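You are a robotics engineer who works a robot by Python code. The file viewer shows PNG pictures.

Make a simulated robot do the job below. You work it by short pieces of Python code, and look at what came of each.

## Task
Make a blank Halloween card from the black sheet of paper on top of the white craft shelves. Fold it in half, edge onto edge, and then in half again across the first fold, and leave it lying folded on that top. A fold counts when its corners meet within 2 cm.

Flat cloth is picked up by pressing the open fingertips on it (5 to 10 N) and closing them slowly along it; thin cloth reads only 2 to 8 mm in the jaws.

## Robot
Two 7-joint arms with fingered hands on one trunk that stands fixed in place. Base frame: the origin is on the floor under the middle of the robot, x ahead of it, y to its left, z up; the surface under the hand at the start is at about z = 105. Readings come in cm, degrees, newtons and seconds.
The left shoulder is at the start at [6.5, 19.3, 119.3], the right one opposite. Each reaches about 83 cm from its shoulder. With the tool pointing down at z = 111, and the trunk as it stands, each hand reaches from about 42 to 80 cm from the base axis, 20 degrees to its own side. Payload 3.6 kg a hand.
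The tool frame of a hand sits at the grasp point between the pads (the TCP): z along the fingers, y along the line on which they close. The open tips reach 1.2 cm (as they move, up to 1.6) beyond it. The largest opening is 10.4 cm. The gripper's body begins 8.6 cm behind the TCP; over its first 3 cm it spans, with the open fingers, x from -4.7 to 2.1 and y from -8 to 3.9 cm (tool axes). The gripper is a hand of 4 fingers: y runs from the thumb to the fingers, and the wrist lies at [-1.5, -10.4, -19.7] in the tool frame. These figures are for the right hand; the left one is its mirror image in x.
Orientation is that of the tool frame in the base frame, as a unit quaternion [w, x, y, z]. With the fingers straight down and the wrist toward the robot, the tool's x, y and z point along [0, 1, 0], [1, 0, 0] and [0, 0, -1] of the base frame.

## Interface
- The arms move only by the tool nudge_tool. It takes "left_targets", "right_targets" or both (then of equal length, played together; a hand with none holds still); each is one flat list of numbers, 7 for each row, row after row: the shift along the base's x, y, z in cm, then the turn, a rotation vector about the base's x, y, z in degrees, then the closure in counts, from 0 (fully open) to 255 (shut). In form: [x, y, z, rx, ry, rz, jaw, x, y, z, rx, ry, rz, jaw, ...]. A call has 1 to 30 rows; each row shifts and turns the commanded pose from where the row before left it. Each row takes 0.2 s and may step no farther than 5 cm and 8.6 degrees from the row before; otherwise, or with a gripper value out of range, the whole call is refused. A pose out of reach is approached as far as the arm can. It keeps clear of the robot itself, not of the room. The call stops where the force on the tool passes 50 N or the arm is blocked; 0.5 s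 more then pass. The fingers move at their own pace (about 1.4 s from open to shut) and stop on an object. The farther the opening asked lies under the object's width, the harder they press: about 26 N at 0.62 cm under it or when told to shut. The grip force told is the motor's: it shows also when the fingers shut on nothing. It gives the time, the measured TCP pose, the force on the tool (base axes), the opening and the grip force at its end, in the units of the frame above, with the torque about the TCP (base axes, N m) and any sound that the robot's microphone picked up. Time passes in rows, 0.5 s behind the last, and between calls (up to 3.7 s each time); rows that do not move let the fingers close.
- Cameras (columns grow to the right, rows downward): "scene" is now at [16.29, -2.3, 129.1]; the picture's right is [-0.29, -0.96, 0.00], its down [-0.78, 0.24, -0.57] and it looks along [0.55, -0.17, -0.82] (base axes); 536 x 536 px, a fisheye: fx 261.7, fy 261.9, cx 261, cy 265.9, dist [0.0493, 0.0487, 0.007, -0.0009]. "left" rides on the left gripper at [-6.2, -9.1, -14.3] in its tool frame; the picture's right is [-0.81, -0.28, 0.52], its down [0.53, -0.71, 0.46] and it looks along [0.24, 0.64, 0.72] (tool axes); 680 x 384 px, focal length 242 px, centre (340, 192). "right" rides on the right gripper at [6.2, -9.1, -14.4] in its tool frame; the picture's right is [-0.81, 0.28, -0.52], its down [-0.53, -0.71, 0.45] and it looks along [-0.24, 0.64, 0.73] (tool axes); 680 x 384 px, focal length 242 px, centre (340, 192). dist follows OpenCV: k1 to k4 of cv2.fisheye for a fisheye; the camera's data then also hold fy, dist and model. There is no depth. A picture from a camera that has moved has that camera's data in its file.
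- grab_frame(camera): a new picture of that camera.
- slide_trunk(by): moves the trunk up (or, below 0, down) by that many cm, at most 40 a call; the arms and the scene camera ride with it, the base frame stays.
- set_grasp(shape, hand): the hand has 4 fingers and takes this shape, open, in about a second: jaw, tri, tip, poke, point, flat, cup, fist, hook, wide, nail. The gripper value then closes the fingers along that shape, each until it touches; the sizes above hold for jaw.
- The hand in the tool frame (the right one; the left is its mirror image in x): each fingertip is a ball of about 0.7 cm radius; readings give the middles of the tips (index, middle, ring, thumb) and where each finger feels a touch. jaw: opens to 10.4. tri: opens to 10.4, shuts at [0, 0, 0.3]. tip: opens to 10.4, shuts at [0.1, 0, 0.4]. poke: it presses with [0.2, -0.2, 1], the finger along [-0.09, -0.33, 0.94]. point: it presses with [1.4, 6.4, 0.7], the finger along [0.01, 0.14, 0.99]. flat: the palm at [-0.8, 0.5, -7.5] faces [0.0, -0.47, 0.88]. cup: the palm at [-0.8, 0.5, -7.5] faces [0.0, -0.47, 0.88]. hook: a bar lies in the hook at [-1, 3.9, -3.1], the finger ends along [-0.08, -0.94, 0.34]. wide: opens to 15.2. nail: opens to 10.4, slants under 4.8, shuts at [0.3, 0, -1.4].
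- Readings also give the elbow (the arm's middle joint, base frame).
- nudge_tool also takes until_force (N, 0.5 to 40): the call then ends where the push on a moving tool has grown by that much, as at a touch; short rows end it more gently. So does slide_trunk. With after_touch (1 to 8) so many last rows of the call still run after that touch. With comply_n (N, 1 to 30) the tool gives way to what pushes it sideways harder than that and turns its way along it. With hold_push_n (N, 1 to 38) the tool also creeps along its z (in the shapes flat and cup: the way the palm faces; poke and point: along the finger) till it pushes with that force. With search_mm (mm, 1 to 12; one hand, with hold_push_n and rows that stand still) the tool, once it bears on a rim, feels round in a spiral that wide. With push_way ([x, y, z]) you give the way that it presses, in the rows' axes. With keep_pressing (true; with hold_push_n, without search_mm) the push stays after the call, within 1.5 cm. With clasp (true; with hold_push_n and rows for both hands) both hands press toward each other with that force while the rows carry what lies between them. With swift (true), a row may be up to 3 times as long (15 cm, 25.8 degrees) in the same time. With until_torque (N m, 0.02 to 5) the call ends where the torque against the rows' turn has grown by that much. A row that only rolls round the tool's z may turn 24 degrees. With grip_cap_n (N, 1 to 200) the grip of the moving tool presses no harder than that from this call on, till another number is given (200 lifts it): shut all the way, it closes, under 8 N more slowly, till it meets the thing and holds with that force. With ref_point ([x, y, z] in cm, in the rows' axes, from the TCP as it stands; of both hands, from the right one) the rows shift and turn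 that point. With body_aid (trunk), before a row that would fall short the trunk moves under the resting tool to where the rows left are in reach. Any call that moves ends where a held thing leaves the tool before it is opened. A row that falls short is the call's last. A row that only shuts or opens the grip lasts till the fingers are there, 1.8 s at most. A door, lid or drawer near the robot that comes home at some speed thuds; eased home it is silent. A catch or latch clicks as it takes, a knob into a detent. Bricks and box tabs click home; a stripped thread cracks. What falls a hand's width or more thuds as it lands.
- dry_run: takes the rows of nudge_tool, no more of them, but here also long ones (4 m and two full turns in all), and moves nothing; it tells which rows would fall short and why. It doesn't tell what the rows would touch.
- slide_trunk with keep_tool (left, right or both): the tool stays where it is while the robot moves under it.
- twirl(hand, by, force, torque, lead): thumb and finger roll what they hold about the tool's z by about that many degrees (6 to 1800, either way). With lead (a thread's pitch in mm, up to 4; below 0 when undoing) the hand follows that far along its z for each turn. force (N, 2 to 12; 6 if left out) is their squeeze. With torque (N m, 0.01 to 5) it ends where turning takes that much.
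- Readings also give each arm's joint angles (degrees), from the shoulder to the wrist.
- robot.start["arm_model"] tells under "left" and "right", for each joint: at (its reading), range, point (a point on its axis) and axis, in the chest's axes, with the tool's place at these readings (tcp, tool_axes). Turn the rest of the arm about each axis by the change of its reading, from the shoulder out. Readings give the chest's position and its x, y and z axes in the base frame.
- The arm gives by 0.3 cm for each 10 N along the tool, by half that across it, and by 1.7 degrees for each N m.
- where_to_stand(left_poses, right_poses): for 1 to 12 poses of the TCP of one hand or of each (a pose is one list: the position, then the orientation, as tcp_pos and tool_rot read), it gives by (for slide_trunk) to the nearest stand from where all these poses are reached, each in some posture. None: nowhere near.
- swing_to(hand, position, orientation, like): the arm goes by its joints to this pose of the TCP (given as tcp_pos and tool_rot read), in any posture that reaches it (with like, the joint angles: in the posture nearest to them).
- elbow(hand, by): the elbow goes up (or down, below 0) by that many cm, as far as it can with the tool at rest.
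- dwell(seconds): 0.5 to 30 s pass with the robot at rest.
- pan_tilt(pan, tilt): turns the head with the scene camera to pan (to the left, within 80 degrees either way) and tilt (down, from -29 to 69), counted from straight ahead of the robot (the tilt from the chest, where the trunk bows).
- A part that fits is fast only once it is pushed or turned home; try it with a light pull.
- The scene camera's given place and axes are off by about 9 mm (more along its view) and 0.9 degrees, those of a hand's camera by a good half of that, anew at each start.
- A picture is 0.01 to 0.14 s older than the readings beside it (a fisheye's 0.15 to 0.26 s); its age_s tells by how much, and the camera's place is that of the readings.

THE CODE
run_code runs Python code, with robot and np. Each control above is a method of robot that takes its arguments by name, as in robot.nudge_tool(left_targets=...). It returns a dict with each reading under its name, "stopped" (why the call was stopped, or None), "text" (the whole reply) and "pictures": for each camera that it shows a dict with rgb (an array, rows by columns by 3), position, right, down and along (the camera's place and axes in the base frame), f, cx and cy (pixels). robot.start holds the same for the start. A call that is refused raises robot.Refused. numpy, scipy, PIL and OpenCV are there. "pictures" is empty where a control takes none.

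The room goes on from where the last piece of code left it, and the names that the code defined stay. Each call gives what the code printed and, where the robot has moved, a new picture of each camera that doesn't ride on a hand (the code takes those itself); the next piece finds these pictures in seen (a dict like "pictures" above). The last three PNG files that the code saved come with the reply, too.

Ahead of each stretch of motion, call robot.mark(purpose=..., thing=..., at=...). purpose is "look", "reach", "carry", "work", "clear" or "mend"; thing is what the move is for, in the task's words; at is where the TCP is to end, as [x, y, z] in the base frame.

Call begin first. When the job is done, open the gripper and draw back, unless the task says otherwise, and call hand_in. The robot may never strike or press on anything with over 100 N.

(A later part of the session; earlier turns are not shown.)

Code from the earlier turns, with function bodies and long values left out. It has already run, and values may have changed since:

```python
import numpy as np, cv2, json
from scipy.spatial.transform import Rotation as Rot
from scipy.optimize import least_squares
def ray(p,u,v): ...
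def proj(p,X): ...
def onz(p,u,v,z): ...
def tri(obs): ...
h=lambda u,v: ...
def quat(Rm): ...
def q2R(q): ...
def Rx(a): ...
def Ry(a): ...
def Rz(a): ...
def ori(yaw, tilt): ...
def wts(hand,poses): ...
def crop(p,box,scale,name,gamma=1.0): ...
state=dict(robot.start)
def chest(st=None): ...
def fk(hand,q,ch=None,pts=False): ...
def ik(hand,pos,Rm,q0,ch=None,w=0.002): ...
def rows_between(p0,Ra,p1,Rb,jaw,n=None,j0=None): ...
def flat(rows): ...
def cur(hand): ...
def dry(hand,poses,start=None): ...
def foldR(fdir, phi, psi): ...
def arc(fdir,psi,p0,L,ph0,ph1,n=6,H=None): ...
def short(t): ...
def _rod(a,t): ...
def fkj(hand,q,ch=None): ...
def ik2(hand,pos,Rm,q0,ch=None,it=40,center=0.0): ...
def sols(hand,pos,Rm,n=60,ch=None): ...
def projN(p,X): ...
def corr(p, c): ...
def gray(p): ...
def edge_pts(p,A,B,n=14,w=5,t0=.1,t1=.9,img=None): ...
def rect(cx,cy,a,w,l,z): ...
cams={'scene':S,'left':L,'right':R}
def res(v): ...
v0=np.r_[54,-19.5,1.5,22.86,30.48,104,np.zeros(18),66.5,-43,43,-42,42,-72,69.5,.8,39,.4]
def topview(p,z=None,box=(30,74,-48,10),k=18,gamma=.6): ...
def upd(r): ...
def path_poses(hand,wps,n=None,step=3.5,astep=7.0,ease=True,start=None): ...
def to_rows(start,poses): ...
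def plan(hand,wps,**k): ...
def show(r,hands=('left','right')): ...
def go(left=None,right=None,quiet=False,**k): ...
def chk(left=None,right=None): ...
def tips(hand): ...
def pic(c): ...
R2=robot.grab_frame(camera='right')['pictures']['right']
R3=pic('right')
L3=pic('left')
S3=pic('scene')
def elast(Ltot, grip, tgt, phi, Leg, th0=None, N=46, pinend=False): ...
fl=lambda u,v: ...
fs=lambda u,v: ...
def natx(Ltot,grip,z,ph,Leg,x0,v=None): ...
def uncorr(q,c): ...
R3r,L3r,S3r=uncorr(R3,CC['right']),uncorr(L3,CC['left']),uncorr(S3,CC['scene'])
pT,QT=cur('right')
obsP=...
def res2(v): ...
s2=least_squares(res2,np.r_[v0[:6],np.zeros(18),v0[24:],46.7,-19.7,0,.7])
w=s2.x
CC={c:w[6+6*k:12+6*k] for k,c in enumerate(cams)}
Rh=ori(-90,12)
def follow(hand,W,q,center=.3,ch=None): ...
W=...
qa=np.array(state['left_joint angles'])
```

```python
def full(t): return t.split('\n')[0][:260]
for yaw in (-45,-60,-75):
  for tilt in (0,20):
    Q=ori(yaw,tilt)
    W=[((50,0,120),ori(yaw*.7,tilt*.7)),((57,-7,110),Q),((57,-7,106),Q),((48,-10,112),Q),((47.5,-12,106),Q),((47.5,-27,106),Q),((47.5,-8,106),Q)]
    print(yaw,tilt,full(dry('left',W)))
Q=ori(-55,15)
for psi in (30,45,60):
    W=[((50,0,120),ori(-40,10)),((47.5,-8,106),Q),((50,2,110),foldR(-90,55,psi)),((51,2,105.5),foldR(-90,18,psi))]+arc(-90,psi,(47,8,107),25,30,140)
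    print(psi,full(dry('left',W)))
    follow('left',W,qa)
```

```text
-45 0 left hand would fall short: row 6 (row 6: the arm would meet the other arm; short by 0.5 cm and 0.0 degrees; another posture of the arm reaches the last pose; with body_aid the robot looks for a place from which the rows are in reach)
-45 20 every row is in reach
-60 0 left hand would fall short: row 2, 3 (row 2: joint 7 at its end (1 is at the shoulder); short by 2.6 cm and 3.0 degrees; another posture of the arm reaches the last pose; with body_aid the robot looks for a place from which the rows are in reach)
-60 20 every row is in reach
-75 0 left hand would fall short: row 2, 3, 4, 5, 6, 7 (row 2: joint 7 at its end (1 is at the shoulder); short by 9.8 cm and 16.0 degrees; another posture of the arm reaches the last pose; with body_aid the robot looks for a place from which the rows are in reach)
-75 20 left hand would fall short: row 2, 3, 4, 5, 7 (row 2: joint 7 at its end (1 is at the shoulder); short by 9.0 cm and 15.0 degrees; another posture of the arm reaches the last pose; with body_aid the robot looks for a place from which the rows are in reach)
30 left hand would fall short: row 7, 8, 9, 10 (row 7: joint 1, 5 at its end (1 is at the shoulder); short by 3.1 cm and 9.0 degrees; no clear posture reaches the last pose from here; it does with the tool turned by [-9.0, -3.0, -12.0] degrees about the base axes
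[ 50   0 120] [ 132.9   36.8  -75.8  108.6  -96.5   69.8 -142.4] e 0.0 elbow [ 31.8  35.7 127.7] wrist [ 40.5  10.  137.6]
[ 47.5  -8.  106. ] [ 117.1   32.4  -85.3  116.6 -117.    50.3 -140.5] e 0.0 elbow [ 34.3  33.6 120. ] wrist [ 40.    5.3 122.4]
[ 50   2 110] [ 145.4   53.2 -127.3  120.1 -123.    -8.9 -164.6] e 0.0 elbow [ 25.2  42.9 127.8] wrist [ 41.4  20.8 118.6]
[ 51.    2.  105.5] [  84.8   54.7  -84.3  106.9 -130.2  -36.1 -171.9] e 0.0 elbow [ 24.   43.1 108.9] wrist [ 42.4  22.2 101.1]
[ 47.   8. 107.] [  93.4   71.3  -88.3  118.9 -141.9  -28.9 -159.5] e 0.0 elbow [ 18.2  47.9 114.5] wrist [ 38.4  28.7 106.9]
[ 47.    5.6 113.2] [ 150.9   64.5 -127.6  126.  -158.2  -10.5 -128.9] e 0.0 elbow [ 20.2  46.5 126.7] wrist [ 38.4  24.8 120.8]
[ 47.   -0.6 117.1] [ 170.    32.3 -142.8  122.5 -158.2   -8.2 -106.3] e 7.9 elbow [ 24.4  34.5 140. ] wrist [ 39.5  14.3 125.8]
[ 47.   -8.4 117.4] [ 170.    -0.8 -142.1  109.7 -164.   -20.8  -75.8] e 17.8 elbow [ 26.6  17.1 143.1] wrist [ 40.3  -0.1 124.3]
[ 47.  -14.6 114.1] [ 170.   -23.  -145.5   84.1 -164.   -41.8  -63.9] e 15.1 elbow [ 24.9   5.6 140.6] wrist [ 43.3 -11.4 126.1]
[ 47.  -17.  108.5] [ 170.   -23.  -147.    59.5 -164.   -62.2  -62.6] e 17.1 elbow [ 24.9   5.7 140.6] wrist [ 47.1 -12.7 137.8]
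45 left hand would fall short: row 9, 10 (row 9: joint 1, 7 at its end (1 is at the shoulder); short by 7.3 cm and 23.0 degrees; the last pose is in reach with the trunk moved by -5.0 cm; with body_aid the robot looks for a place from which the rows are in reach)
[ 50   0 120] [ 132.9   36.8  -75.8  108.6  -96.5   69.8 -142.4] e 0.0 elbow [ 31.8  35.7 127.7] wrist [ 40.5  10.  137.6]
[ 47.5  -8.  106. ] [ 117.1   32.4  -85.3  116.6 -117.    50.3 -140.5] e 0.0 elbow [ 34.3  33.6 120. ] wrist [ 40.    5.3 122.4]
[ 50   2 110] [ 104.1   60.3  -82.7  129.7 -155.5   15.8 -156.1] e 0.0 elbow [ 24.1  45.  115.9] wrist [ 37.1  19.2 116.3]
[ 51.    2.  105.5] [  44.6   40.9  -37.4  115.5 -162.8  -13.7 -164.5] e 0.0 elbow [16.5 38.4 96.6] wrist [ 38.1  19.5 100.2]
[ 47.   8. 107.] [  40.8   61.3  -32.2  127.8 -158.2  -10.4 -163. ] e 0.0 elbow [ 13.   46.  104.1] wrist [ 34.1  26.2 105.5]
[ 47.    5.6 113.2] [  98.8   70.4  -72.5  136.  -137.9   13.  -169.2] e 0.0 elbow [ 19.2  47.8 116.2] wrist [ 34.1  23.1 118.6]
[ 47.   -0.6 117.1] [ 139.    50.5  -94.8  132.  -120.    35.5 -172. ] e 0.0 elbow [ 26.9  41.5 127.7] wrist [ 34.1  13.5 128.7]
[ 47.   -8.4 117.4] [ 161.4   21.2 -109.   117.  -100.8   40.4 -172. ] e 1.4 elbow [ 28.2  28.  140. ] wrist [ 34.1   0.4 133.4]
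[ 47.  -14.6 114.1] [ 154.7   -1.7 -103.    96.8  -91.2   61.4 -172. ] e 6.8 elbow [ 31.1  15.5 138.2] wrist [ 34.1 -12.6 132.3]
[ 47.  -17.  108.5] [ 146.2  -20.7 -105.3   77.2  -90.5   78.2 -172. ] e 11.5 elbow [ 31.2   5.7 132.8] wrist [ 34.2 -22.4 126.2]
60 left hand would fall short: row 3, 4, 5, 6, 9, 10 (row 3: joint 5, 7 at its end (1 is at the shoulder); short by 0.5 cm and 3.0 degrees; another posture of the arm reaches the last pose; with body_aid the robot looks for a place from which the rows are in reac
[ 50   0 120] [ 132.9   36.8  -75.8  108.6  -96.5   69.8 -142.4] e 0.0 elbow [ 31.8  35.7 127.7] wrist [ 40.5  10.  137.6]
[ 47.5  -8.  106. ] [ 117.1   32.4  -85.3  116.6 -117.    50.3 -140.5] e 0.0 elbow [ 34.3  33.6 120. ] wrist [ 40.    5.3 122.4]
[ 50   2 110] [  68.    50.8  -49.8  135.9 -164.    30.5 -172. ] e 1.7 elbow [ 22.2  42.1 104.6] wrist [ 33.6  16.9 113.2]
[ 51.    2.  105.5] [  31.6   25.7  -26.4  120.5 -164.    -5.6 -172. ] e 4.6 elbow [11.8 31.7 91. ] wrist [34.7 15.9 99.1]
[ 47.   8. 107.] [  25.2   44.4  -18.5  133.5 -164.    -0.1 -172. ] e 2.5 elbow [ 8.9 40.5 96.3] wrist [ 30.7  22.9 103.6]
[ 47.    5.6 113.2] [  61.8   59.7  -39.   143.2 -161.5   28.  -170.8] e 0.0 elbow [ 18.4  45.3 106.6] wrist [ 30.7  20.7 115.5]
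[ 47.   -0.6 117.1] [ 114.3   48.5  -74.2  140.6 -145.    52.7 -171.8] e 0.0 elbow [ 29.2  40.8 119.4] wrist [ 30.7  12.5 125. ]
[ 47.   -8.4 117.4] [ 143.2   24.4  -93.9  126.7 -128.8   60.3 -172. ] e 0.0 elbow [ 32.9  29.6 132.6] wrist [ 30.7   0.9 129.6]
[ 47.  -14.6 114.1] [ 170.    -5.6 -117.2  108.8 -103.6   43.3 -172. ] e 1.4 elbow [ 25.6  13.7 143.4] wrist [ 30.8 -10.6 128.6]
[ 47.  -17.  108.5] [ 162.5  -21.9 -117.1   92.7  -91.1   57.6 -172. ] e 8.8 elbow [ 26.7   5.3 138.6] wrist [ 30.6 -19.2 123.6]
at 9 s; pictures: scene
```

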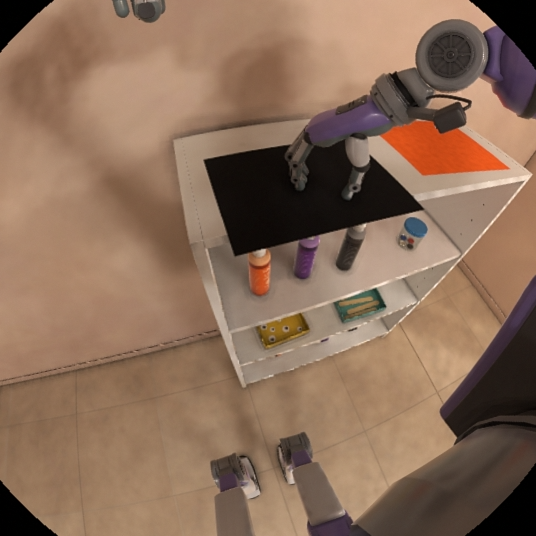

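```python
np.set_printoptions(precision=2,suppress=True,linewidth=160)
def balls(hand,p,Q,jaw):
    g=0.75+5.2*(1-jaw/255); sx=1 if hand=='right' else -1
    B={'idx':[.6*sx,g,.9],'mid':[-1.1*sx,g,.9],'ring':[-2.7*sx,g,.5],'th':[0,-g,.85],'thIP':[0,-g-.9,-1.2],'thMP':[0,-g*.55-3,-4.2]}
    return {k:p+Q@np.array(b) for k,b in B.items()}
PSI=55
Rg=foldR(0,18,PSI)
wr=[((41.3,-21.2,107.9),Rot.from_rotvec(Rot.from_matrix(foldR(0,42,PSI)@cur('right')[1].T).as_rotvec()*0.2).as_matrix()@cur('right')[1],100),
    ((35.6,-23.2,108.8),foldR(0,42,PSI),70),((35.5,-22.6,106.2),foldR(0,24,PSI),90),((37.2,-20.7,105.6),Rg,120)]
RL=ori(-60,20)
wl=[((50,-1,120),ori(-40,13),170),((56.9,-6.9,107.6),RL,245)]
st,ps=path_poses('right',wr,step=2.0); n=len(ps); print(n)
for p,Q,j in ps:
    b=balls('right',p,Q,j); print(p,int(j),'th',b['th'],'IP',b['thIP'],'MP',b['thMP'],'ring',b['ring'],'idx z %.1f'%b['idx'][2])
rr=to_rows(st,ps); rl=plan('left',wl,n=n)
print(np.abs(np.array(rr)).max(0)); print(chk(rl,rr))
```

```text
18
[ 42.37 -20.67 106.73] 114 th [ 40.17 -23.46 105.66] IP [ 39.57 -24.29 107.65] MP [ 39.21 -24.85 110.61] ring [ 46.72 -19.47 106.39] idx z 106.1
[ 41.94 -20.9  107.34] 108 th [ 39.62 -23.64 106.03] IP [ 38.96 -24.59 107.95] MP [ 38.58 -25.3  110.87] ring [ 46.4  -19.69 107.17] idx z 106.9
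[ 41.45 -21.13 107.83] 102 th [ 38.99 -23.8  106.24] IP [ 38.28 -24.88 108.07] MP [ 37.85 -25.75 110.93] ring [ 46.04 -19.94 107.86] idx z 107.8
[ 40.9  -21.37 108.02] 98 th [ 38.34 -23.87 106.14] IP [ 37.55 -25.08 107.85] MP [ 37.06 -26.15 110.63] ring [ 45.58 -20.27 108.27] idx z 108.3
[ 40.23 -21.63 108.18] 94 th [ 37.59 -23.9  106.01] IP [ 36.73 -25.23 107.58] MP [ 36.15 -26.52 110.25] ring [ 44.97 -20.68 108.66] idx z 108.9
[ 39.46 -21.92 108.34] 91 th [ 36.76 -23.91 105.86] IP [ 35.81 -25.35 107.28] MP [ 35.15 -26.86 109.8 ] ring [ 44.27 -21.16 109.03] idx z 109.4
[ 38.64 -22.21 108.47] 88 th [ 35.9  -23.87 105.71] IP [ 34.86 -25.42 106.95] MP [ 34.1  -27.13 109.31] ring [ 43.5  -21.67 109.38] idx z 109.9
[ 37.83 -22.5  108.58] 85 th [ 35.05 -23.78 105.56] IP [ 33.92 -25.41 106.61] MP [ 33.06 -27.31 108.78] ring [ 42.72 -22.21 109.7 ] idx z 110.5
[ 37.06 -22.75 108.67] 81 th [ 34.27 -23.63 105.43] IP [ 33.06 -25.31 106.27] MP [ 32.09 -27.38 108.22] ring [ 41.99 -22.75 109.97] idx z 110.9
[ 36.42 -22.96 108.74] 78 th [ 33.64 -23.4  105.31] IP [ 32.34 -25.11 105.94] MP [ 31.26 -27.33 107.66] ring [ 41.34 -23.28 110.19] idx z 111.4
[ 35.93 -23.11 108.78] 74 th [ 33.18 -23.1  105.21] IP [ 31.81 -24.81 105.63] MP [ 30.63 -27.15 107.1 ] ring [ 40.85 -23.76 110.35] idx z 111.7
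[ 35.65 -23.19 108.8 ] 71 th [ 32.96 -22.71 105.14] IP [ 31.51 -24.41 105.35] MP [ 30.24 -26.83 106.57] ring [ 40.55 -24.17 110.46] idx z 112.0
[ 35.57 -23.18 108.63] 73 th [ 33.16 -22.48 104.85] IP [ 31.68 -24.16 104.89] MP [ 30.28 -26.62 105.89] ring [ 40.31 -24.32 110.53] idx z 112.1
[ 35.53 -23.04 107.7 ] 79 th [ 33.58 -22.35 103.82] IP [ 32.11 -24.02 103.7 ] MP [ 30.58 -26.48 104.51] ring [ 39.98 -24.18 109.96] idx z 111.3
[ 35.51 -22.81 106.68] 85 th [ 33.99 -22.11 102.74] IP [ 32.53 -23.79 102.49] MP [ 30.91 -26.25 103.1 ] ring [ 39.67 -23.95 109.24] idx z 110.4
[ 35.55 -22.49 106.1 ] 93 th [ 34.4  -21.79 102.2 ] IP [ 32.97 -23.47 101.83] MP [ 31.27 -25.93 102.25] ring [ 39.43 -23.63 108.82] idx z 109.8
[ 36.27 -21.66 105.79] 108 th [ 35.43 -20.97 102.1 ] IP [ 34.01 -22.65 101.67] MP [ 32.25 -25.1  101.88] ring [ 39.92 -22.8  108.43] idx z 109.3
[ 37.2 -20.7 105.6] 120 th [ 36.58 -20.   102.12] IP [ 35.18 -21.68 101.63] MP [ 33.39 -24.14 101.66] ring [ 40.66 -21.84 108.16] idx z 108.9
[  0.93   0.96   1.02   6.05   5.78   2.17 120.  ]
right hand would fall short: row 16, 17, 18 (row 16: joint 1, 2, 3 at its end (1 is at the shoulder); short by 0.7 cm and 5.0 degrees; another posture of the arm reaches the last pose; with body_aid the robot looks for a place from which the rows are in reach)
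left fingertips at the last pose, as now bent (base frame): [[59.2, -12.0, 109.5], [60.7, -11.3, 109.4], [62.2, -10.4, 109.8], [54.2, -2.2, 105.5]]
right fingertips at the last pose, as now bent (base frame): [[38.0, -19.9, 108.7], [39.3, -20.9, 108.3], [40.4, -22.2, 108.0], [36.2, -20.4, 102.0]]
at 9 s; pictures: scene
```

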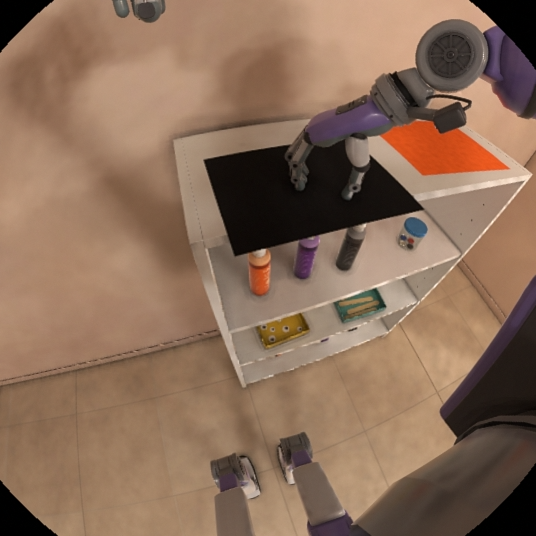

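```python
np.set_printoptions(precision=1,suppress=True,linewidth=160)
for q,P in sols('right',(37.2,-20.7,105.6),foldR(0,20,55),n=100): print(q,'elbow',P[3],'wrist',P[5])
def mkwr(ph,psi):
    Qm=foldR(0,48,psi); Q0=cur('right')[1]; rv=Rot.from_matrix(Qm@Q0.T).as_rotvec()
    return [((41.3,-21.2,108.3),Rot.from_rotvec(rv*0.2).as_matrix()@Q0,105),
    ((38,-22.4,109.4),Rot.from_rotvec(rv*0.6).as_matrix()@Q0,90),
    ((35.9,-23.0,108.8),Qm,75),((35.8,-22.4,106.3),foldR(0,ph+8,psi),90),((37.2,-20.7,105.65),foldR(0,ph,psi),120)]
for psi in (50,55,62):
  for ph in (18,24,30):
    rr=plan('right',mkwr(ph,psi),step=2.0)
    print(psi,ph,len(rr),full(chk(right=rr)))
```

```text
[ 11.7   5.2  37.6 125.9 120.7 -67.  -51.8] elbow [  1.  -23.8  88.8] wrist [ 24.1 -37.7  99.2]
[  48.9  -21.8   72.2  125.9   98.3 -113.2  -36. ] elbow [ 18.9 -10.2  92. ] wrist [ 24.2 -37.7  99.2]
[ -4.9  32.   24.1 125.9 152.7 -43.6 -81.1] elbow [ -4.6 -36.7  95.8] wrist [ 24.1 -37.7  99.2]
[ -17.4   56.1   17.4  125.9 -164.   -40.8 -122.3] elbow [ -3.  -45.6 105.3] wrist [ 24.2 -37.7  99.2]
[ -34.5   76.4   20.5  125.9 -135.3  -52.5 -149.3] elbow [  2.2 -49.8 113.8] wrist [ 24.2 -37.7  99.2]
[ 128.3   97.4 -146.7  125.9 -128.7  -58.  -155.4] elbow [  4.6 -50.4 116.4] wrist [ 24.2 -37.7  99.2]
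[  97.7   94.4 -118.7  125.9 -125.1  -61.6 -158.5] elbow [  6.1 -50.5 117.9] wrist [ 24.2 -37.7  99.2]
[  26.3   95.1  -50.8  125.9 -121.   -66.6 -162.1] elbow [  8.3 -50.5 119.8] wrist [ 24.1 -37.7  99.2]
[ 49.6 -22.   72.9 125.9 -82.  113.9 144.1] elbow [ 19.2 -10.1  92.2] wrist [ 24.2 -37.7  99.2]
[ -0.8  24.6  27.1 125.9 -38.2  48.5 109.2] elbow [ -3.8 -33.4  93.3] wrist [ 24.2 -37.7  99.2]
[-12.9  47.5  19.2 125.9   0.4  39.4  72.5] elbow [ -4.2 -42.9 101.7] wrist [ 24.1 -37.7  99.2]
[-32.1  74.8  19.2 125.9  42.9  51.3  32.3] elbow [  1.7 -49.6 113.1] wrist [ 24.2 -37.7  99.2]
[ 128.7   97.5 -147.   125.9   51.3   58.    24.7] elbow [  4.5 -50.3 116.4] wrist [ 24.2 -37.7  99.3]
[  80.5   93.9 -102.5  125.9   55.9   62.8   20.5] elbow [  6.6 -50.5 118.4] wrist [ 24.1 -37.7  99.2]
[ 13.8  96.2 -39.4 125.9  60.2  68.2  16.9] elbow [  8.9 -50.4 120.3] wrist [ 24.1 -37.7  99.2]
[-16.7 108.6 -17.7 125.9  68.2  81.3  10.3] elbow [ 14.6 -49.1 124.1] wrist [ 24.1 -37.7  99.2]
[-35.8 139.6 -21.2 125.9  82.4 115.    1.5] elbow [ 28.  -40.2 127.8] wrist [ 24.2 -37.7  99.2]
50 18 18 right hand would fall short: row 17, 18 (row 17: joint 2, 3 at its end (1 is at the shoulder); short by 1.0 cm and 4.0 degrees; another posture of the arm reaches the last pose; with body_aid the robot looks for a place from which the rows are in reach)
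50 24 17 right hand would fall short: row 16, 17 (row 16: joint 2, 3 at its end (1 is at the shoulder); short by 0.7 cm and 3.0 degrees; another posture of the arm reaches the last pose; with body_aid the robot looks for a place from which the rows are in reach)
50 30 16 right hand would fall short: row 16 (row 16: joint 2, 3 at its end (1 is at the shoulder); short by 1.4 cm and 4.0 degrees; another posture of the arm reaches the last pose; with body_aid the robot looks for a place from which the rows are in reach)
55 18 19 right hand would fall short: row 17, 18, 19 (row 17: joint 1, 2, 3 at its end (1 is at the shoulder); short by 0.5 cm and 4.0 degrees; another posture of the arm reaches the last pose; with body_aid the robot looks for a place from which the rows are in reach)
55 24 18 right hand would fall short: row 17, 18 (row 17: joint 1, 2, 3 at its end (1 is at the shoulder); short by 1.1 cm and 4.0 degrees; another posture of the arm reaches the last pose; with body_aid the robot looks for a place from which the rows are in reach)
55 30 17 right hand would fall short: row 16, 17 (row 16: joint 3, 5 at its end (1 is at the shoulder); short by 0.8 cm and 3.0 degrees; another posture of the arm reaches the last pose; with body_aid the robot looks for a place from which the rows are in reach)
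62 18 19 right hand would fall short: row 16, 17, 18, 19 (row 16: joint 3, 5 at its end (1 is at the shoulder); short by 0.8 cm and 5.0 degrees; another posture of the arm reaches the last pose; with body_aid the robot looks for a place from which the rows are in reach
62 24 18 right hand would fall short: row 16, 17, 18 (row 16: joint 1, 3 at its end (1 is at the shoulder); short by 0.8 cm and 5.0 degrees; another posture of the arm reaches the last pose; with body_aid the robot looks for a place from which the rows are in reach)
62 30 17 right hand would fall short: row 15, 16, 17 (row 15: joint 3, 5 at its end (1 is at the shoulder); short by 0.5 cm and 2.0 degrees; another posture of the arm reaches the last pose; with body_aid the robot looks for a place from which the rows are in reach)
at 9 s; pictures: scene
```

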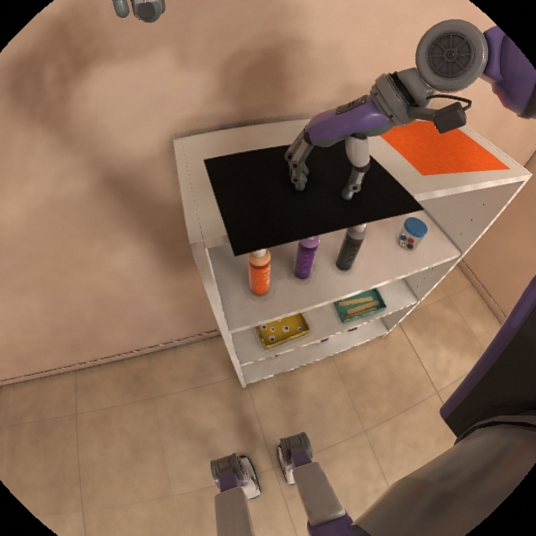

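```python
def foldposes(psi,ph0,y=-20.15):
    out=[]
    for x,z,ph in [(-20.3,3.2,ph0+16),(-18.3,6.5,62),(-15,9,88),(-11.5,9.8,112),(-8.5,8.5,132),(-6.5,6,142),(-2.4,3.3,145)]:
        Q=foldR(0,ph,psi); out.append((np.array([58.2+x,y,104.4+z])-Q@[0,0,.8],Q))
    return out
import itertools
ok=[]
for psi,ph,xb,yb,pm in itertools.product((45,52,58),(20,28),(34.5,35.6),(-21.5,-24),(60,)):
    W=[((41.3,-21.2,108.3),ori(53,12)),((38.3,-21.5,109.4),foldR(0,pm,psi)),((xb,yb,108),foldR(0,38,psi)),((xb,yb,105.8),foldR(0,ph+2,psi)),((37.2,-20.7,105.65),foldR(0,ph,psi))]
    t=dry('right',W+foldposes(psi,ph)); print(psi,ph,xb,yb,pm,full(t)[:120])
```

```text
45 20 34.5 -21.5 60 right hand would fall short: row 3, 4, 5, 6, 7 (row 3: joint 4 at its end (1 is at the shoulder); short by 4.0 cm and 22
45 20 34.5 -24 60 right hand would fall short: row 7 (row 7: joint 4 at its end (1 is at the shoulder); short by 2.6 cm and 16.0 degrees; 
45 20 35.6 -21.5 60 right hand would fall short: row 3, 4, 5, 6, 7 (row 3: joint 4 at its end (1 is at the shoulder); short by 3.0 cm and 22
45 20 35.6 -24 60 right hand would fall short: row 7 (row 7: joint 4 at its end (1 is at the shoulder); short by 2.6 cm and 16.0 degrees; 
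45 28 34.5 -21.5 60 right hand would fall short: row 3, 5, 7 (row 3: joint 4 at its end (1 is at the shoulder); short by 4.0 cm and 22.0 deg
45 28 34.5 -24 60 right hand would fall short: row 7 (row 7: joint 4 at its end (1 is at the shoulder); short by 4.0 cm and 18.0 degrees; 
45 28 35.6 -21.5 60 right hand would fall short: row 3, 5, 7 (row 3: joint 4 at its end (1 is at the shoulder); short by 3.0 cm and 22.0 deg
45 28 35.6 -24 60 right hand would fall short: row 7 (row 7: joint 4 at its end (1 is at the shoulder); short by 4.0 cm and 18.0 degrees; 
52 20 34.5 -21.5 60 every row is in reach
52 20 34.5 -24 60 every row is in reach
52 20 35.6 -21.5 60 every row is in reach
52 20 35.6 -24 60 every row is in reach
52 28 34.5 -21.5 60 every row is in reach
52 28 34.5 -24 60 every row is in reach
52 28 35.6 -21.5 60 every row is in reach
52 28 35.6 -24 60 every row is in reach
58 20 34.5 -21.5 60 every row is in reach
58 20 34.5 -24 60 every row is in reach
58 20 35.6 -21.5 60 every row is in reach
58 20 35.6 -24 60 every row is in reach
58 28 34.5 -21.5 60 every row is in reach
58 28 34.5 -24 60 every row is in reach
58 28 35.6 -21.5 60 every row is in reach
58 28 35.6 -24 60 every row is in reach
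at 9 s; pictures: scene
```

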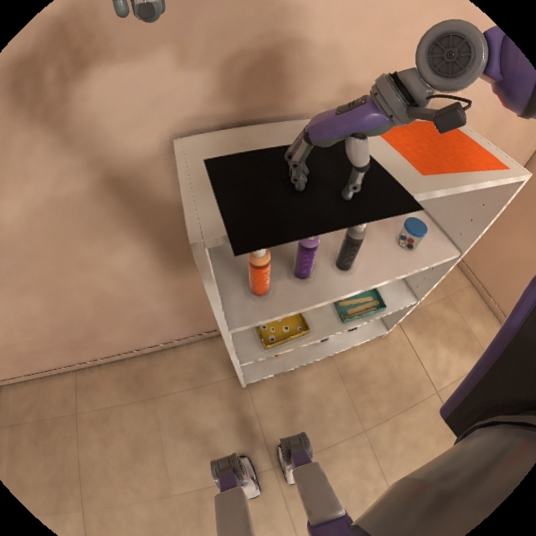

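```python
def mk2(psi,ph,xb,yb):
    return [((41.5,-21.0,108.3),ori(50,10),110),((38.5,-21.5,109.3),foldR(0,60,psi),90),((xb,yb,108.2),foldR(0,40,psi),75),((xb,yb+.3,106.0),foldR(0,ph+4,psi),90),((37.2,-20.7,105.65),foldR(0,ph,psi),120)]
for psi,ph,xb,yb in [(55,20,35.8,-22.5),(55,20,35.6,-21.5),(58,20,35.8,-22.5),(52,20,35.8,-22.5),(55,26,35.8,-22.5),(58,26,35.8,-21.5)]:
    st,ps=path_poses('right',mk2(psi,ph,xb,yb),step=2.2,astep=7.3)
    rr=to_rows(st,ps+[(p,Q,255) for p,Q in foldposes(psi,ph)])
    print(psi,ph,xb,yb,len(ps),full(chk(right=rr))[:150])
```

```text
55 20 35.8 -22.5 20 right hand would fall short: row 18, 19, 20, 21 (row 18: joint 1, 2, 3 at its end (1 is at the shoulder); short by 0.7 cm and 4.0 degrees; another pos
55 20 35.6 -21.5 20 right hand would fall short: row 18, 19, 20, 21 (row 18: joint 1, 2, 3 at its end (1 is at the shoulder); short by 0.9 cm and 5.0 degrees; another pos
58 20 35.8 -22.5 21 right hand would fall short: row 18, 19, 20, 21, 22 (row 18: joint 1, 2, 3 at its end (1 is at the shoulder); short by 0.4 cm and 2.0 degrees; another
52 20 35.8 -22.5 20 right hand would fall short: row 18, 19, 20, 21 (row 18: joint 2, 3 at its end (1 is at the shoulder); short by 0.6 cm and 3.0 degrees; another postur
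55 26 35.8 -22.5 19 right hand would fall short: row 18, 19, 20 (row 18: joint 1, 2, 3 at its end (1 is at the shoulder); short by 1.0 cm and 3.0 degrees; another posture
58 26 35.8 -21.5 19 right hand would fall short: row 17, 18, 19, 20 (row 17: joint 3 at its end (1 is at the shoulder); short by 0.8 cm and 3.0 degrees; another posture o
at 9 s; pictures: scene
```

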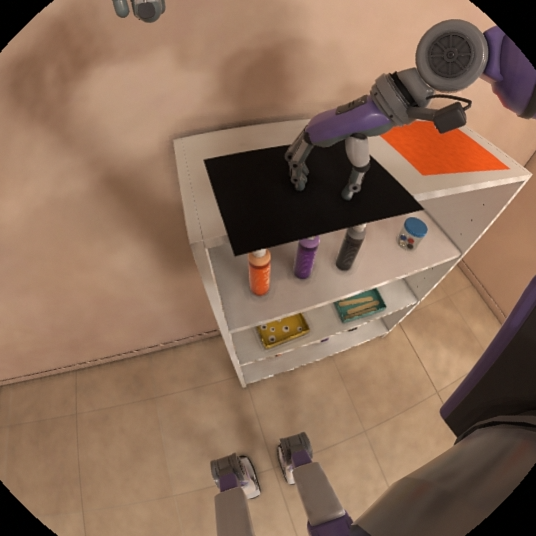

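```python
qr=np.array(state['right_joint angles'])
st,ps=path_poses('right',mk2(55,20,35.8,-22.5),step=2.2,astep=7.3)
q=follow('right',[(p,Q) for p,Q,j in ps],qr,center=0)
def swivel(hand,q,dirn,n=40,stp=6):
    p0,Q0,P,J=fkj(hand,q); prev=None; out=[]
    for i in range(n):
        p,Q,P,J=fkj(hand,q); nv=np.linalg.svd(J)[2][-1]
        if prev is None:
            dz=fkj(hand,q+nv)[2][3][2]-P[3][2]; nv*=np.sign(dz)*dirn
        elif nv@prev<0: nv=-nv
        prev=nv; q2,e,P=ik2(hand,p0,Q0,q+nv*stp)
        if e>.1 or np.abs(q2-q).max()<.5: break
        q=q2; out.append((q,P[3]))
    return out
print('down')
for q,e in swivel('right',qr,-1,stp=10)[::2]: print(q,e)
print('up')
for q,e in swivel('right',qr,1,stp=10)[::2]: print(q,e)
```

```text
[ 42.2 -20.7 107.2] [ 11.5 116.8  15.1 125.7 124.7 -34.9 -20.8] e 0.0 elbow [ 12.9 -46.7 132.9] wrist [ 36.1 -30.9 126.1]
[ 41.7 -20.9 108.1] [ 18.6 111.9  10.4 128.  122.5 -34.9 -19.3] e 0.0 elbow [ 10.8 -48.  130.9] wrist [ 34.5 -32.  126.2]
[ 41.3 -21.  108.4] [ 25.4 107.    4.6 129.3 120.7 -35.  -17.5] e 0.0 elbow [  9.4 -49.  128.6] wrist [ 33.4 -33.1 125.5]
[ 40.9 -21.1 108.6] [ 35.1 102.4  -4.4 129.9 120.1 -35.6 -15.5] e 0.0 elbow [  8.3 -49.7 126.1] wrist [ 32.7 -34.3 124.7]
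[ 40.6 -21.2 108.8] [ 48.2 101.5 -18.9 130.5 123.6 -32.9 -16.6] e 0.0 elbow [  7.  -50.  125.2] wrist [ 31.9 -35.4 123.7]
[ 40.4 -21.2 108.9] [ 55.8 103.5 -29.8 131.1 131.9 -27.7 -22. ] e 0.0 elbow [  5.7 -49.9 125.7] wrist [ 31.1 -36.3 122.5]
[ 40.1 -21.2 109. ] [ 62.8 104.7 -40.  131.8 140.9 -23.6 -28.4] e 0.0 elbow [  4.6 -49.9 125.5] wrist [ 30.2 -37.2 121.2]
[ 39.9 -21.3 109.1] [ 70.6 105.4 -50.7 132.7 150.6 -20.4 -35.6] e 0.0 elbow [  3.5 -49.9 124.9] wrist [ 29.3 -37.9 119.7]
[ 39.7 -21.3 109.2] [ 79.7 105.8 -62.4 133.7 160.9 -17.8 -43.6] e 0.0 elbow [  2.4 -49.9 124. ] wrist [ 28.2 -38.4 118.1]
[ 39.4 -21.3 109.3] [ 96.9 106.1 -80.9 134.8 164.  -16.4 -45.2] e 0.0 elbow [  1.  -50.  121.7] wrist [ 27.1 -38.6 116.4]
[ 39.  -21.4 109.3] [115.  108.  -99.8 136.1 164.  -15.1 -44. ] e 0.0 elbow [ -0.5 -49.8 118.9] wrist [ 25.9 -38.7 114.7]
[ 38.6 -21.5 109.3] [ 128.1  111.6 -113.9  137.5  164.   -13.9  -42.9] e 0.0 elbow [ -2.1 -49.2 116.2] wrist [ 24.6 -38.6 113. ]
[ 37.7 -21.8 109.2] [ 139.5  117.1 -125.4  137.9  164.   -16.6  -50.4] e 0.0 elbow [ -4.  -48.1 112.9] wrist [ 23.3 -38.8 111.2]
[ 36.5 -22.2 108.8] [ 146.6  123.9 -132.6  137.4  163.6  -21.6  -58.3] e 0.0 elbow [ -6.  -46.3 109.6] wrist [ 22.  -39.2 109.2]
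[ 35.8 -22.5 108.3] [ 152.3  129.7 -138.1  136.   162.9  -26.7  -65.1] e 0.0 elbow [ -7.1 -44.5 106.6] wrist [ 21.4 -39.5 107.2]
[ 35.8 -22.5 107.7] [ 158.   134.  -143.4  133.7  162.1  -31.1  -71.3] e 0.0 elbow [ -7.2 -42.8 103.9] wrist [ 21.5 -39.5 105.1]
[ 35.8 -22.4 106.8] [ 162.9  138.4 -147.   131.   160.8  -36.   -76.6] e 0.6 elbow [ -7.  -41.1 101.3] wrist [ 21.8 -39.7 103.1]
[ 35.8 -22.2 106.1] [ 168.8  145.3 -147.   128.5  154.3  -42.   -75.8] e 2.0 elbow [ -6.6 -38.3  98.1] wrist [ 22.  -40.3 102. ]
[ 36.2 -21.7 105.8] [ 170.   147.  -147.   127.2  153.6  -43.9  -78.6] e 3.0 elbow [ -6.5 -37.5  97.4] wrist [ 22.  -40.6 101.4]
[ 37.2 -20.7 105.7] [ 170.   145.3 -147.   126.6  157.1  -42.1  -85. ] e 5.3 elbow [ -6.2 -38.3  97.9] wrist [ 22.4 -41.  101.7]
down
[  3.5 117.3  23.2 123.8 121.1 -38.5 -17.7] [ 14.8 -46.4 132.4]
[ -5.  111.1  35.4 123.8 113.7 -45.3 -12.5] [ 15.1 -47.7 129. ]
[-16.2 107.1  49.3 123.8 109.1 -50.7  -9.6] [ 15.4 -48.4 126.4]
[-28.7 104.8  63.8 123.8 106.1 -54.8  -8. ] [ 15.7 -48.7 124.3]
[-41.6 103.7  78.4 123.8 103.9 -58.3  -6.8] [ 16.1 -48.8 122.6]
[-54.7 103.5  93.  123.8 102.  -61.5  -6. ] [ 16.4 -48.9 121.1]
[-66.  103.9 105.8 123.8 100.4 -64.4  -5.4] [ 16.7 -48.8 119.7]
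up
[  8.3 124.7  14.3 123.8 131.8 -31.8 -26.2] [ 14.7 -44.5 135.9]
[ 10.4 131.3   8.4 123.8 144.7 -27.  -37.3] [ 14.8 -42.4 138.7]
[ 11.3 136.9   4.3 123.8 158.6 -24.1 -49.5] [ 15.1 -40.4 140.7]
at 9 s; pictures: none, as the robot has not moved
```

```python
def mk3(psi,ph,dy):
    return [((41.5,-21.0+dy*.3,108.3),ori(52,12),110),((38.2,-21.5+dy*.9,109.3),foldR(0,62,psi),90),((35.6,-22+dy,108.2),foldR(0,42,psi),75),((35.4,-22+dy*.6,106.0),foldR(0,ph+5,psi),90),((37.2,-20.7,105.65),foldR(0,ph,psi),120)]
for psi,ph in [(55,20),(62,20)]:
  for dy in (-3,-5,-7,-9,-12):
    st,ps=path_poses('right',mk3(psi,ph,dy),step=2.6,astep=7.3)
    rr=to_rows(st,ps+[(p,Q,255) for p,Q in foldposes(psi,ph)])
    q=qr.copy(); m=[]
    for p,Q,j in ps: q,e,P=ik2('right',p,Q,q); m.append(int(q[1]))
    print(psi,ph,dy,len(ps),full(chk(right=rr))[:100],'|',q,round(e,1),min(m))
```

```text
55 20 -3 21 right hand would fall short: row 19, 20, 21, 22 (row 19: joint 1, 2, 3 at its end (1 is at the shoul | [ 170.   145.3 -147.   126.6  157.1  -42.1  -85. ] 5.3 98
55 20 -5 22 right hand would fall short: row 20, 21, 22, 23 (row 20: joint 1, 2, 3 at its end (1 is at the shoul | [ 170.   145.2 -147.   126.6  157.2  -42.1  -85.1] 5.4 99
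55 20 -7 22 right hand would fall short: row 20, 21, 22, 23 (row 20: joint 1, 2, 3 at its end (1 is at the shoul | [ 170.   145.1 -147.   126.6  157.3  -42.1  -85.2] 5.4 98
55 20 -9 23 right hand would fall short: row 21, 22, 23, 24 (row 21: joint 1, 2, 3 at its end (1 is at the shoul | [ 170.   145.1 -147.   126.6  157.4  -42.1  -85.2] 5.4 97
Traceback (most recent call last):
  File "code28", line 10, in <module>
    print(psi,ph,dy,len(ps),full(chk(right=rr))[:100],'|',q,round(e,1),min(m))
                                 ~~~^^^^^^^^^^
  File "code11", line 43, in chk
    return robot.dry_run(**a)['text']
           ~~~~~~~~~~~~~^^^^^
Refused: targets must be a list of 7 to 210 entries
at 9 s; pictures: scene
```

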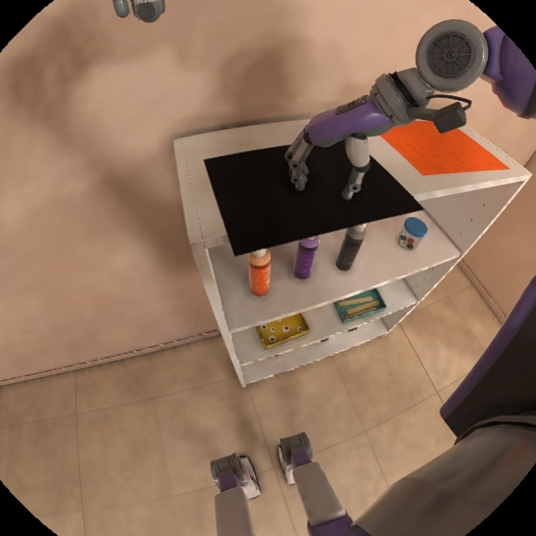

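```python
q1,e,P=ik2('right',np.array([41.3,-21.5,110.5]),ori(53,10),qr); print(q1)
for tp,TQ,like in [((34,-25,108),foldR(0,35,55),[0,40,25,130,150,-40,-70]),((33.5,-26,107),foldR(0,25,55),[0,30,25,130,140,-45,-70]),((33.5,-26,107),foldR(0,25,55),[-10,105,-15,128,68,70,10])]:
    qb,e,P=ik2('right',np.array(tp,float),TQ,np.array(like,float)); print(tp,qb,round(e,2))
    for t in np.linspace(0,1,9):
        p,Q,P,J=fkj('right',q1+(qb-q1)*t); b=balls('right',p,Q,100); print('   tcp',p,'th',b['th'],'ring',b['ring'],'elbow',P[3],'wrist',P[5])
```

```text
[ 22.8 107.1  11.9 126.1 125.4 -41.9 -23. ]
(34, -25, 108) [-20.7  38.7  42.6 131.7 154.1 -40.2 -61.4] 0.0
   tcp [ 41.3 -21.5 110.5] th [ 39.1 -24.5 109. ] ring [ 45.8 -20.  110.7] elbow [  9.8 -48.9 128.9] wrist [ 34.2 -33.4 128.1]
   tcp [ 40.3 -19.2 109.5] th [ 38.2 -22.  107.6] ring [ 44.7 -17.4 109.9] elbow [ 10.  -49.9 124.2] wrist [ 34.3 -34.2 125. ]
   tcp [ 39.3 -17.7 109.1] th [ 37.3 -20.2 106.7] ring [ 43.7 -15.9 109.8] elbow [  9.3 -50.4 119.6] wrist [ 33.8 -35.2 121.9]
   tcp [ 38.4 -17.  109.1] th [ 36.5 -19.1 106.3] ring [ 42.8 -15.3 110.1] elbow [  7.8 -50.2 115.1] wrist [ 32.9 -36.3 118.8]
   tcp [ 37.7 -17.1 109.1] th [ 35.7 -18.7 106. ] ring [ 42.1 -15.8 110.5] elbow [  5.4 -49.4 111. ] wrist [ 31.4 -37.6 115.8]
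   tcp [ 37.  -18.1 109.2] th [ 35.  -19.1 105.9] ring [ 41.5 -17.2 110.7] elbow [  2.4 -48.  107.6] wrist [ 29.4 -38.8 112.8]
   tcp [ 36.3 -19.8 109.1] th [ 34.3 -20.3 105.6] ring [ 40.7 -19.6 110.8] elbow [ -1.1 -45.9 104.8] wrist [ 26.7 -40.1 110. ]
   tcp [ 35.3 -22.2 108.7] th [ 33.4 -22.  105.2] ring [ 39.7 -22.6 110.4] elbow [ -5.  -43.4 102.9] wrist [ 23.5 -41.1 107.4]
   tcp [ 34. -25. 108.] th [ 32.2 -24.3 104.5] ring [ 38.3 -26.1 109.8] elbow [ -8.9 -40.3 101.9] wrist [ 19.7 -42.  105.2]
(33.5, -26, 107) [-10.6  28.6  40.3 126.  149.6 -52.6 -65.7] 0.0
   tcp [ 41.3 -21.5 110.5] th [ 39.1 -24.5 109. ] ring [ 45.8 -20.  110.7] elbow [  9.8 -48.9 128.9] wrist [ 34.2 -33.4 128.1]
   tcp [ 40.5 -19.8 109.8] th [ 38.4 -22.6 107.8] ring [ 44.9 -18.  110.2] elbow [  9.8 -50.1 123.6] wrist [ 34.3 -34.7 125.2]
   tcp [ 39.7 -18.7 109.5] th [ 37.8 -21.2 107. ] ring [ 44.  -16.9 110.3] elbow [  9.  -50.4 118.3] wrist [ 33.9 -36.2 122.2]
   tcp [ 38.9 -18.3 109.4] th [ 37.1 -20.5 106.5] ring [ 43.2 -16.6 110.6] elbow [  7.5 -49.9 113.2] wrist [ 33.1 -37.7 118.9]
   tcp [ 38.2 -18.7 109.3] th [ 36.4 -20.3 106.1] ring [ 42.4 -17.3 110.9] elbow [  5.3 -48.6 108.4] wrist [ 31.7 -39.2 115.6]
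   tcp [ 37.4 -19.8 109.2] th [ 35.7 -20.8 105.7] ring [ 41.6 -18.8 111.1] elbow [  2.5 -46.4 104.3] wrist [ 29.7 -40.6 112.1]
   tcp [ 36.4 -21.4 108.7] th [ 34.9 -21.9 105.1] ring [ 40.6 -21.1 111. ] elbow [ -0.7 -43.5 100.9] wrist [ 27.1 -41.8 108.5]
   tcp [ 35.2 -23.6 108. ] th [ 33.8 -23.4 104.3] ring [ 39.3 -23.9 110.4] elbow [ -4.1 -39.9  98.3] wrist [ 23.9 -42.6 105. ]
   tcp [ 33.5 -26.  107. ] th [ 32.3 -25.3 103.2] ring [ 37.4 -27.1 109.5] elbow [ -7.6 -35.8  96.7] wrist [ 19.9 -43.  101.8]
(33.5, -26, 107) [  2.7 116.2 -46.1 126.   65.3  91.   18.9] 0.0
   tcp [ 41.3 -21.5 110.5] th [ 39.1 -24.5 109. ] ring [ 45.8 -20.  110.7] elbow [  9.8 -48.9 128.9] wrist [ 34.2 -33.4 128.1]
   tcp [ 45.2 -22.4 108. ] th [ 42.7 -24.8 106. ] ring [ 49.9 -21.6 108.7] elbow [ 10.3 -48.8 128.9] wrist [ 34.8 -34.2 123.8]
   tcp [ 47.8 -23.4 105.9] th [ 45.3 -25.4 103.5] ring [ 52.4 -23.3 107.1] elbow [ 10.8 -48.7 129. ] wrist [ 34.6 -35.3 119.6]
   tcp [ 48.9 -24.4 104.4] th [ 46.6 -26.  101.6] ring [ 53.4 -24.7 106. ] elbow [ 11.2 -48.6 129. ] wrist [ 33.7 -36.4 115.5]
   tcp [ 48.5 -25.  103.5] th [ 46.4 -26.2 100.3] ring [ 52.8 -25.5 105.5] elbow [ 11.6 -48.5 129.1] wrist [ 32.  -37.7 111.7]
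   tcp [ 46.6 -25.2 103.2] th [ 44.8 -26.1  99.8] ring [ 50.7 -26.  105.6] elbow [ 12.  -48.4 129.1] wrist [ 29.7 -39.  108.4]
   tcp [ 43.3 -25.2 103.7] th [ 41.8 -25.6 100. ] ring [ 47.3 -26.1 106.2] elbow [ 12.3 -48.3 129.2] wrist [ 26.9 -40.3 105.5]
   tcp [ 38.8 -25.4 104.9] th [ 37.5 -25.3 101.1] ring [ 42.7 -26.4 107.5] elbow [ 12.6 -48.2 129.3] wrist [ 23.6 -41.7 103.3]
   tcp [ 33.5 -26.  107. ] th [ 32.3 -25.3 103.3] ring [ 37.4 -27.1 109.5] elbow [ 13.  -48.1 129.4] wrist [ 19.9 -43.  101.8]
at 9 s; pictures: none, as the robot has not moved
```

```python
def simq(hand,ps,q):
    es=[]
    for p,Q,*_ in ps: q,e,P=ik2(hand,p,Q,q); es.append(e)
    return q,max(es)
pc,Qc=cur('right'); pm,Qm,_,_=fkj('right',qr); off=pc-pm
best=[]
for lift,t1 in [(110.3,10),(110,0),(110,20)]:
  pa=np.array([41.8,-21.0,lift]); Qa=ori(53,t1)
  q1,e,P=ik2('right',pa-off,Qa,qr)
  for like in ([0,40,25,130,150,-40,-70],[10,20,30,130,130,-55,-55],[-15,55,25,130,160,-40,-90]):
    qb,e,P=ik2('right',np.array([35,-23.5,107.5])-off,foldR(0,33,55),np.array(like,float))
    wp=[(pa,Qa,110)]+[(fkj('right',q1+(qb-q1)*t)[0]+off,fkj('right',q1+(qb-q1)*t)[1],90) for t in (.2,.4,.6,.8,1)]+[((35.6,-22.3,105.9),foldR(0,23,55),100),((37.2,-20.7,105.65),foldR(0,20,55),120)]
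    st,ps=path_poses('right',wp,step=3,astep=7.3)
    q,e=simq('right',[(p-off,Q) for p,Q,j in ps],qr)
    print(lift,t1,qb,len(ps),'->',q,round(e,1),full(chk(right=to_rows(st,ps)))[:90])
```

```text
110.3 10 [-17.   38.2  37.5 132.2 152.2 -38.2 -63.6] 18 -> [  2.9  18.2  30.  126.2 133.6 -53.4 -63.2] 0.0 every row is in reach
110.3 10 [ -3.8  24.2  40.3 132.2 129.8 -50.4 -42.2] 17 -> [  5.5  14.1  32.2 126.2 129.1 -57.3 -59.1] 0.0 every row is in reach
110.3 10 [-22.6  43.7  37.5 132.2 164.  -35.4 -75.1] 18 -> [  1.4  20.6  28.9 126.2 136.5 -51.3 -65.9] 0.0 every row is in reach
110 0 [-17.   38.2  37.5 132.2 152.2 -38.2 -63.6] 19 -> [  2.   19.6  29.4 126.2 135.2 -52.2 -64.7] 0.0 every row is in reach
110 0 [ -3.8  24.2  40.3 132.2 129.8 -50.4 -42.2] 19 -> [  6.1  13.1  32.7 126.2 128.1 -58.2 -58.2] 0.0 every row is in reach
110 0 [-22.6  43.7  37.5 132.2 164.  -35.4 -75.1] 19 -> [ -0.1  23.3  27.6 126.2 139.9 -49.1 -69. ] 0.0 every row is in reach
110 20 [-17.   38.2  37.5 132.2 152.2 -38.2 -63.6] 18 -> [  4.5  15.6  31.3 126.2 130.7 -55.7 -60.6] 0.0 every row is in reach
110 20 [ -3.8  24.2  40.3 132.2 129.8 -50.4 -42.2] 17 -> [  5.6  13.9  32.3 126.2 128.9 -57.4 -58.9] 0.0 every row is in reach
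110 20 [-22.6  43.7  37.5 132.2 164.  -35.4 -75.1] 18 -> [  4.3  15.9  31.2 126.2 131.1 -55.5 -60.9] 0.0 every row is in reach
at 9 s; pictures: scene
```

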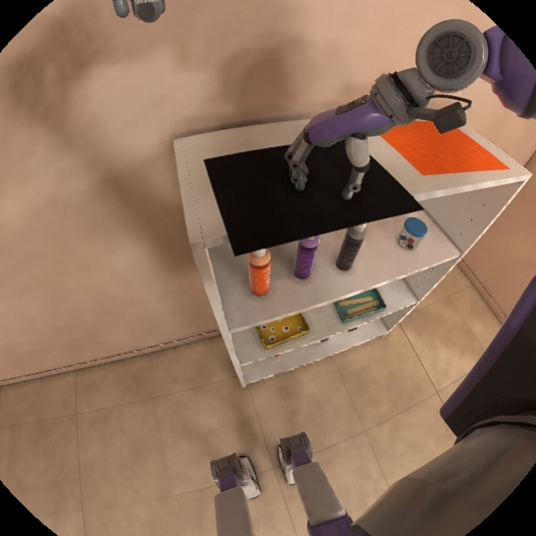

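```python
pa=np.array([41.8,-21.0,110.3]); Qa=ori(53,10)
q1,e,P=ik2('right',pa-off,Qa,qr)
qb,e,P=ik2('right',np.array([34.8,-23.0,107.6])-off,foldR(0,33,55),np.array([10,20,30,130,130,-55,-55.]))
wp=[(pa,Qa,110)]+[(fkj('right',q1+(qb-q1)*t)[0]+off+[0,0,.5*np.sin(np.pi*t)],fkj('right',q1+(qb-q1)*t)[1],90) for t in (.2,.4,.6,.8,1)]
st,ps=path_poses('right',wp,n=19,step=3,astep=7.3)
for p,Q,j in ps:
    b=balls('right',p,Q,j); print(p,'th',b['th'],'IP',b['thIP'],'ring',b['ring'])
print(simq('right',[(p-off,Q) for p,Q,j in ps],qr))
rr=to_rows(st,ps); rl=plan('left',wl,n=len(rr)); t=chk(rl,rr); print(t)
if t.startswith('every row'):
    robot.mark(purpose='reach',thing='near edge of the black sheet of paper',at=[37.2,-20.7,105.7])
    r=go(rl,rr)
    R4=pic('right'); crop(R4,(0,0,680,384),2,'r.png',.7)
    L4=pic('left'); crop(L4,(0,0,680,384),2,'l.png',.7)
    S4=pic('scene'); crop(S4,(130,60,480,330),3.6,'s.png',.7)
```

```text
[ 42.5 -20.8 107.8] th [ 40.4 -23.6 106.7] IP [ 39.8 -24.4 108.7] ring [ 46.8 -19.5 107.5]
[ 42.2 -20.9 109.4] th [ 40.1 -23.8 108.1] IP [ 39.4 -24.6 110.1] ring [ 46.5 -19.6 109.2]
[ 41.9 -21.  110.3] th [ 39.7 -23.8 108.8] IP [ 39.  -24.8 110.7] ring [ 46.3 -19.6 110.4]
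[ 41.5 -20.7 110.2] th [ 39.4 -23.5 108.6] IP [ 38.6 -24.7 110.4] ring [ 45.9 -19.3 110.5]
[ 41.1 -20.  110.1] th [ 38.9 -22.8 108.2] IP [ 38.2 -24.  109.9] ring [ 45.6 -18.4 110.5]
[ 40.7 -19.1 110. ] th [ 38.5 -21.9 107.8] IP [ 37.8 -23.2 109.4] ring [ 45.2 -17.4 110.6]
[ 40.2 -18.6 109.9] th [ 38.1 -21.3 107.5] IP [ 37.3 -22.8 109. ] ring [ 44.8 -16.9 110.8]
[ 39.8 -18.3 110. ] th [ 37.7 -20.7 107.3] IP [ 36.9 -22.4 108.6] ring [ 44.4 -16.6 111. ]
[ 39.4 -18.1 110.1] th [ 37.3 -20.3 107.1] IP [ 36.5 -22.  108.3] ring [ 43.9 -16.6 111.3]
[ 38.9 -18.2 110.1] th [ 36.9 -20.  106.9] IP [ 36.  -21.9 107.9] ring [ 43.5 -16.8 111.5]
[ 38.5 -18.4 110.1] th [ 36.5 -20.  106.7] IP [ 35.6 -21.8 107.6] ring [ 43.1 -17.3 111.7]
[ 38.1 -18.7 110. ] th [ 36.  -20.  106.6] IP [ 35.1 -21.9 107.2] ring [ 42.6 -17.9 111.8]
[ 37.6 -19.2 109.9] th [ 35.6 -20.1 106.3] IP [ 34.6 -22.  106.8] ring [ 42.2 -18.6 111.8]
[ 37.2 -19.9 109.6] th [ 35.2 -20.4 106. ] IP [ 34.1 -22.4 106.3] ring [ 41.7 -19.6 111.6]
[ 36.7 -20.5 109.3] th [ 34.7 -20.8 105.6] IP [ 33.5 -22.7 105.8] ring [ 41.2 -20.6 111.3]
[ 36.2 -21.2 108.9] th [ 34.2 -21.2 105.2] IP [ 33.  -23.  105.3] ring [ 40.7 -21.6 111. ]
[ 35.7 -21.8 108.5] th [ 33.8 -21.6 104.7] IP [ 32.4 -23.3 104.8] ring [ 40.1 -22.5 110.6]
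[ 35.2 -22.4 108. ] th [ 33.3 -21.9 104.3] IP [ 31.9 -23.7 104.2] ring [ 39.6 -23.4 110.1]
[ 34.8 -23.  107.6] th [ 33.  -22.3 103.9] IP [ 31.5 -24.  103.8] ring [ 39.1 -24.1 109.7]
(array([ -3.3,  22.7,  40.4, 133.3, 128. , -51. , -40.7]), np.float64(0.008886115311511775))
every row is in reach
left fingertips at the last pose, as now bent (base frame): [[59.2, -12.0, 109.5], [60.8, -11.3, 109.4], [62.2, -10.4, 109.8], [54.2, -2.2, 105.6]]
right fingertips at the last pose, as now bent (base frame): [[36.4, -22.3, 110.4], [37.6, -23.2, 109.7], [38.5, -24.5, 109.1], [33.0, -22.7, 104.4]]
t 12.9 stopped None
  left [57.03, -6.68, 107.84] [0.167, 0.95, 0.259, 0.046] F [0.8, -0.3, 0.5] gap 0.5 0.0 q [124.3, 30.8, -95.6, 94.7, -89.0, 31.4, -172.6]
  right [34.64, -22.92, 107.43] [0.012, 0.396, 0.708, 0.585] F [-0.5, -0.4, 1.1] gap 6.62 0.0 q [-3.8, 22.4, 39.9, 132.8, 128.2, -51.4, -42.0]
   > left joints allow a turn about the tool's z of: [0.0, 0.0]
   > right joints allow a turn about the tool's z of: [20.0, -180.0]
at 13 s; pictures: scene, r.png, l.png, s.png
```

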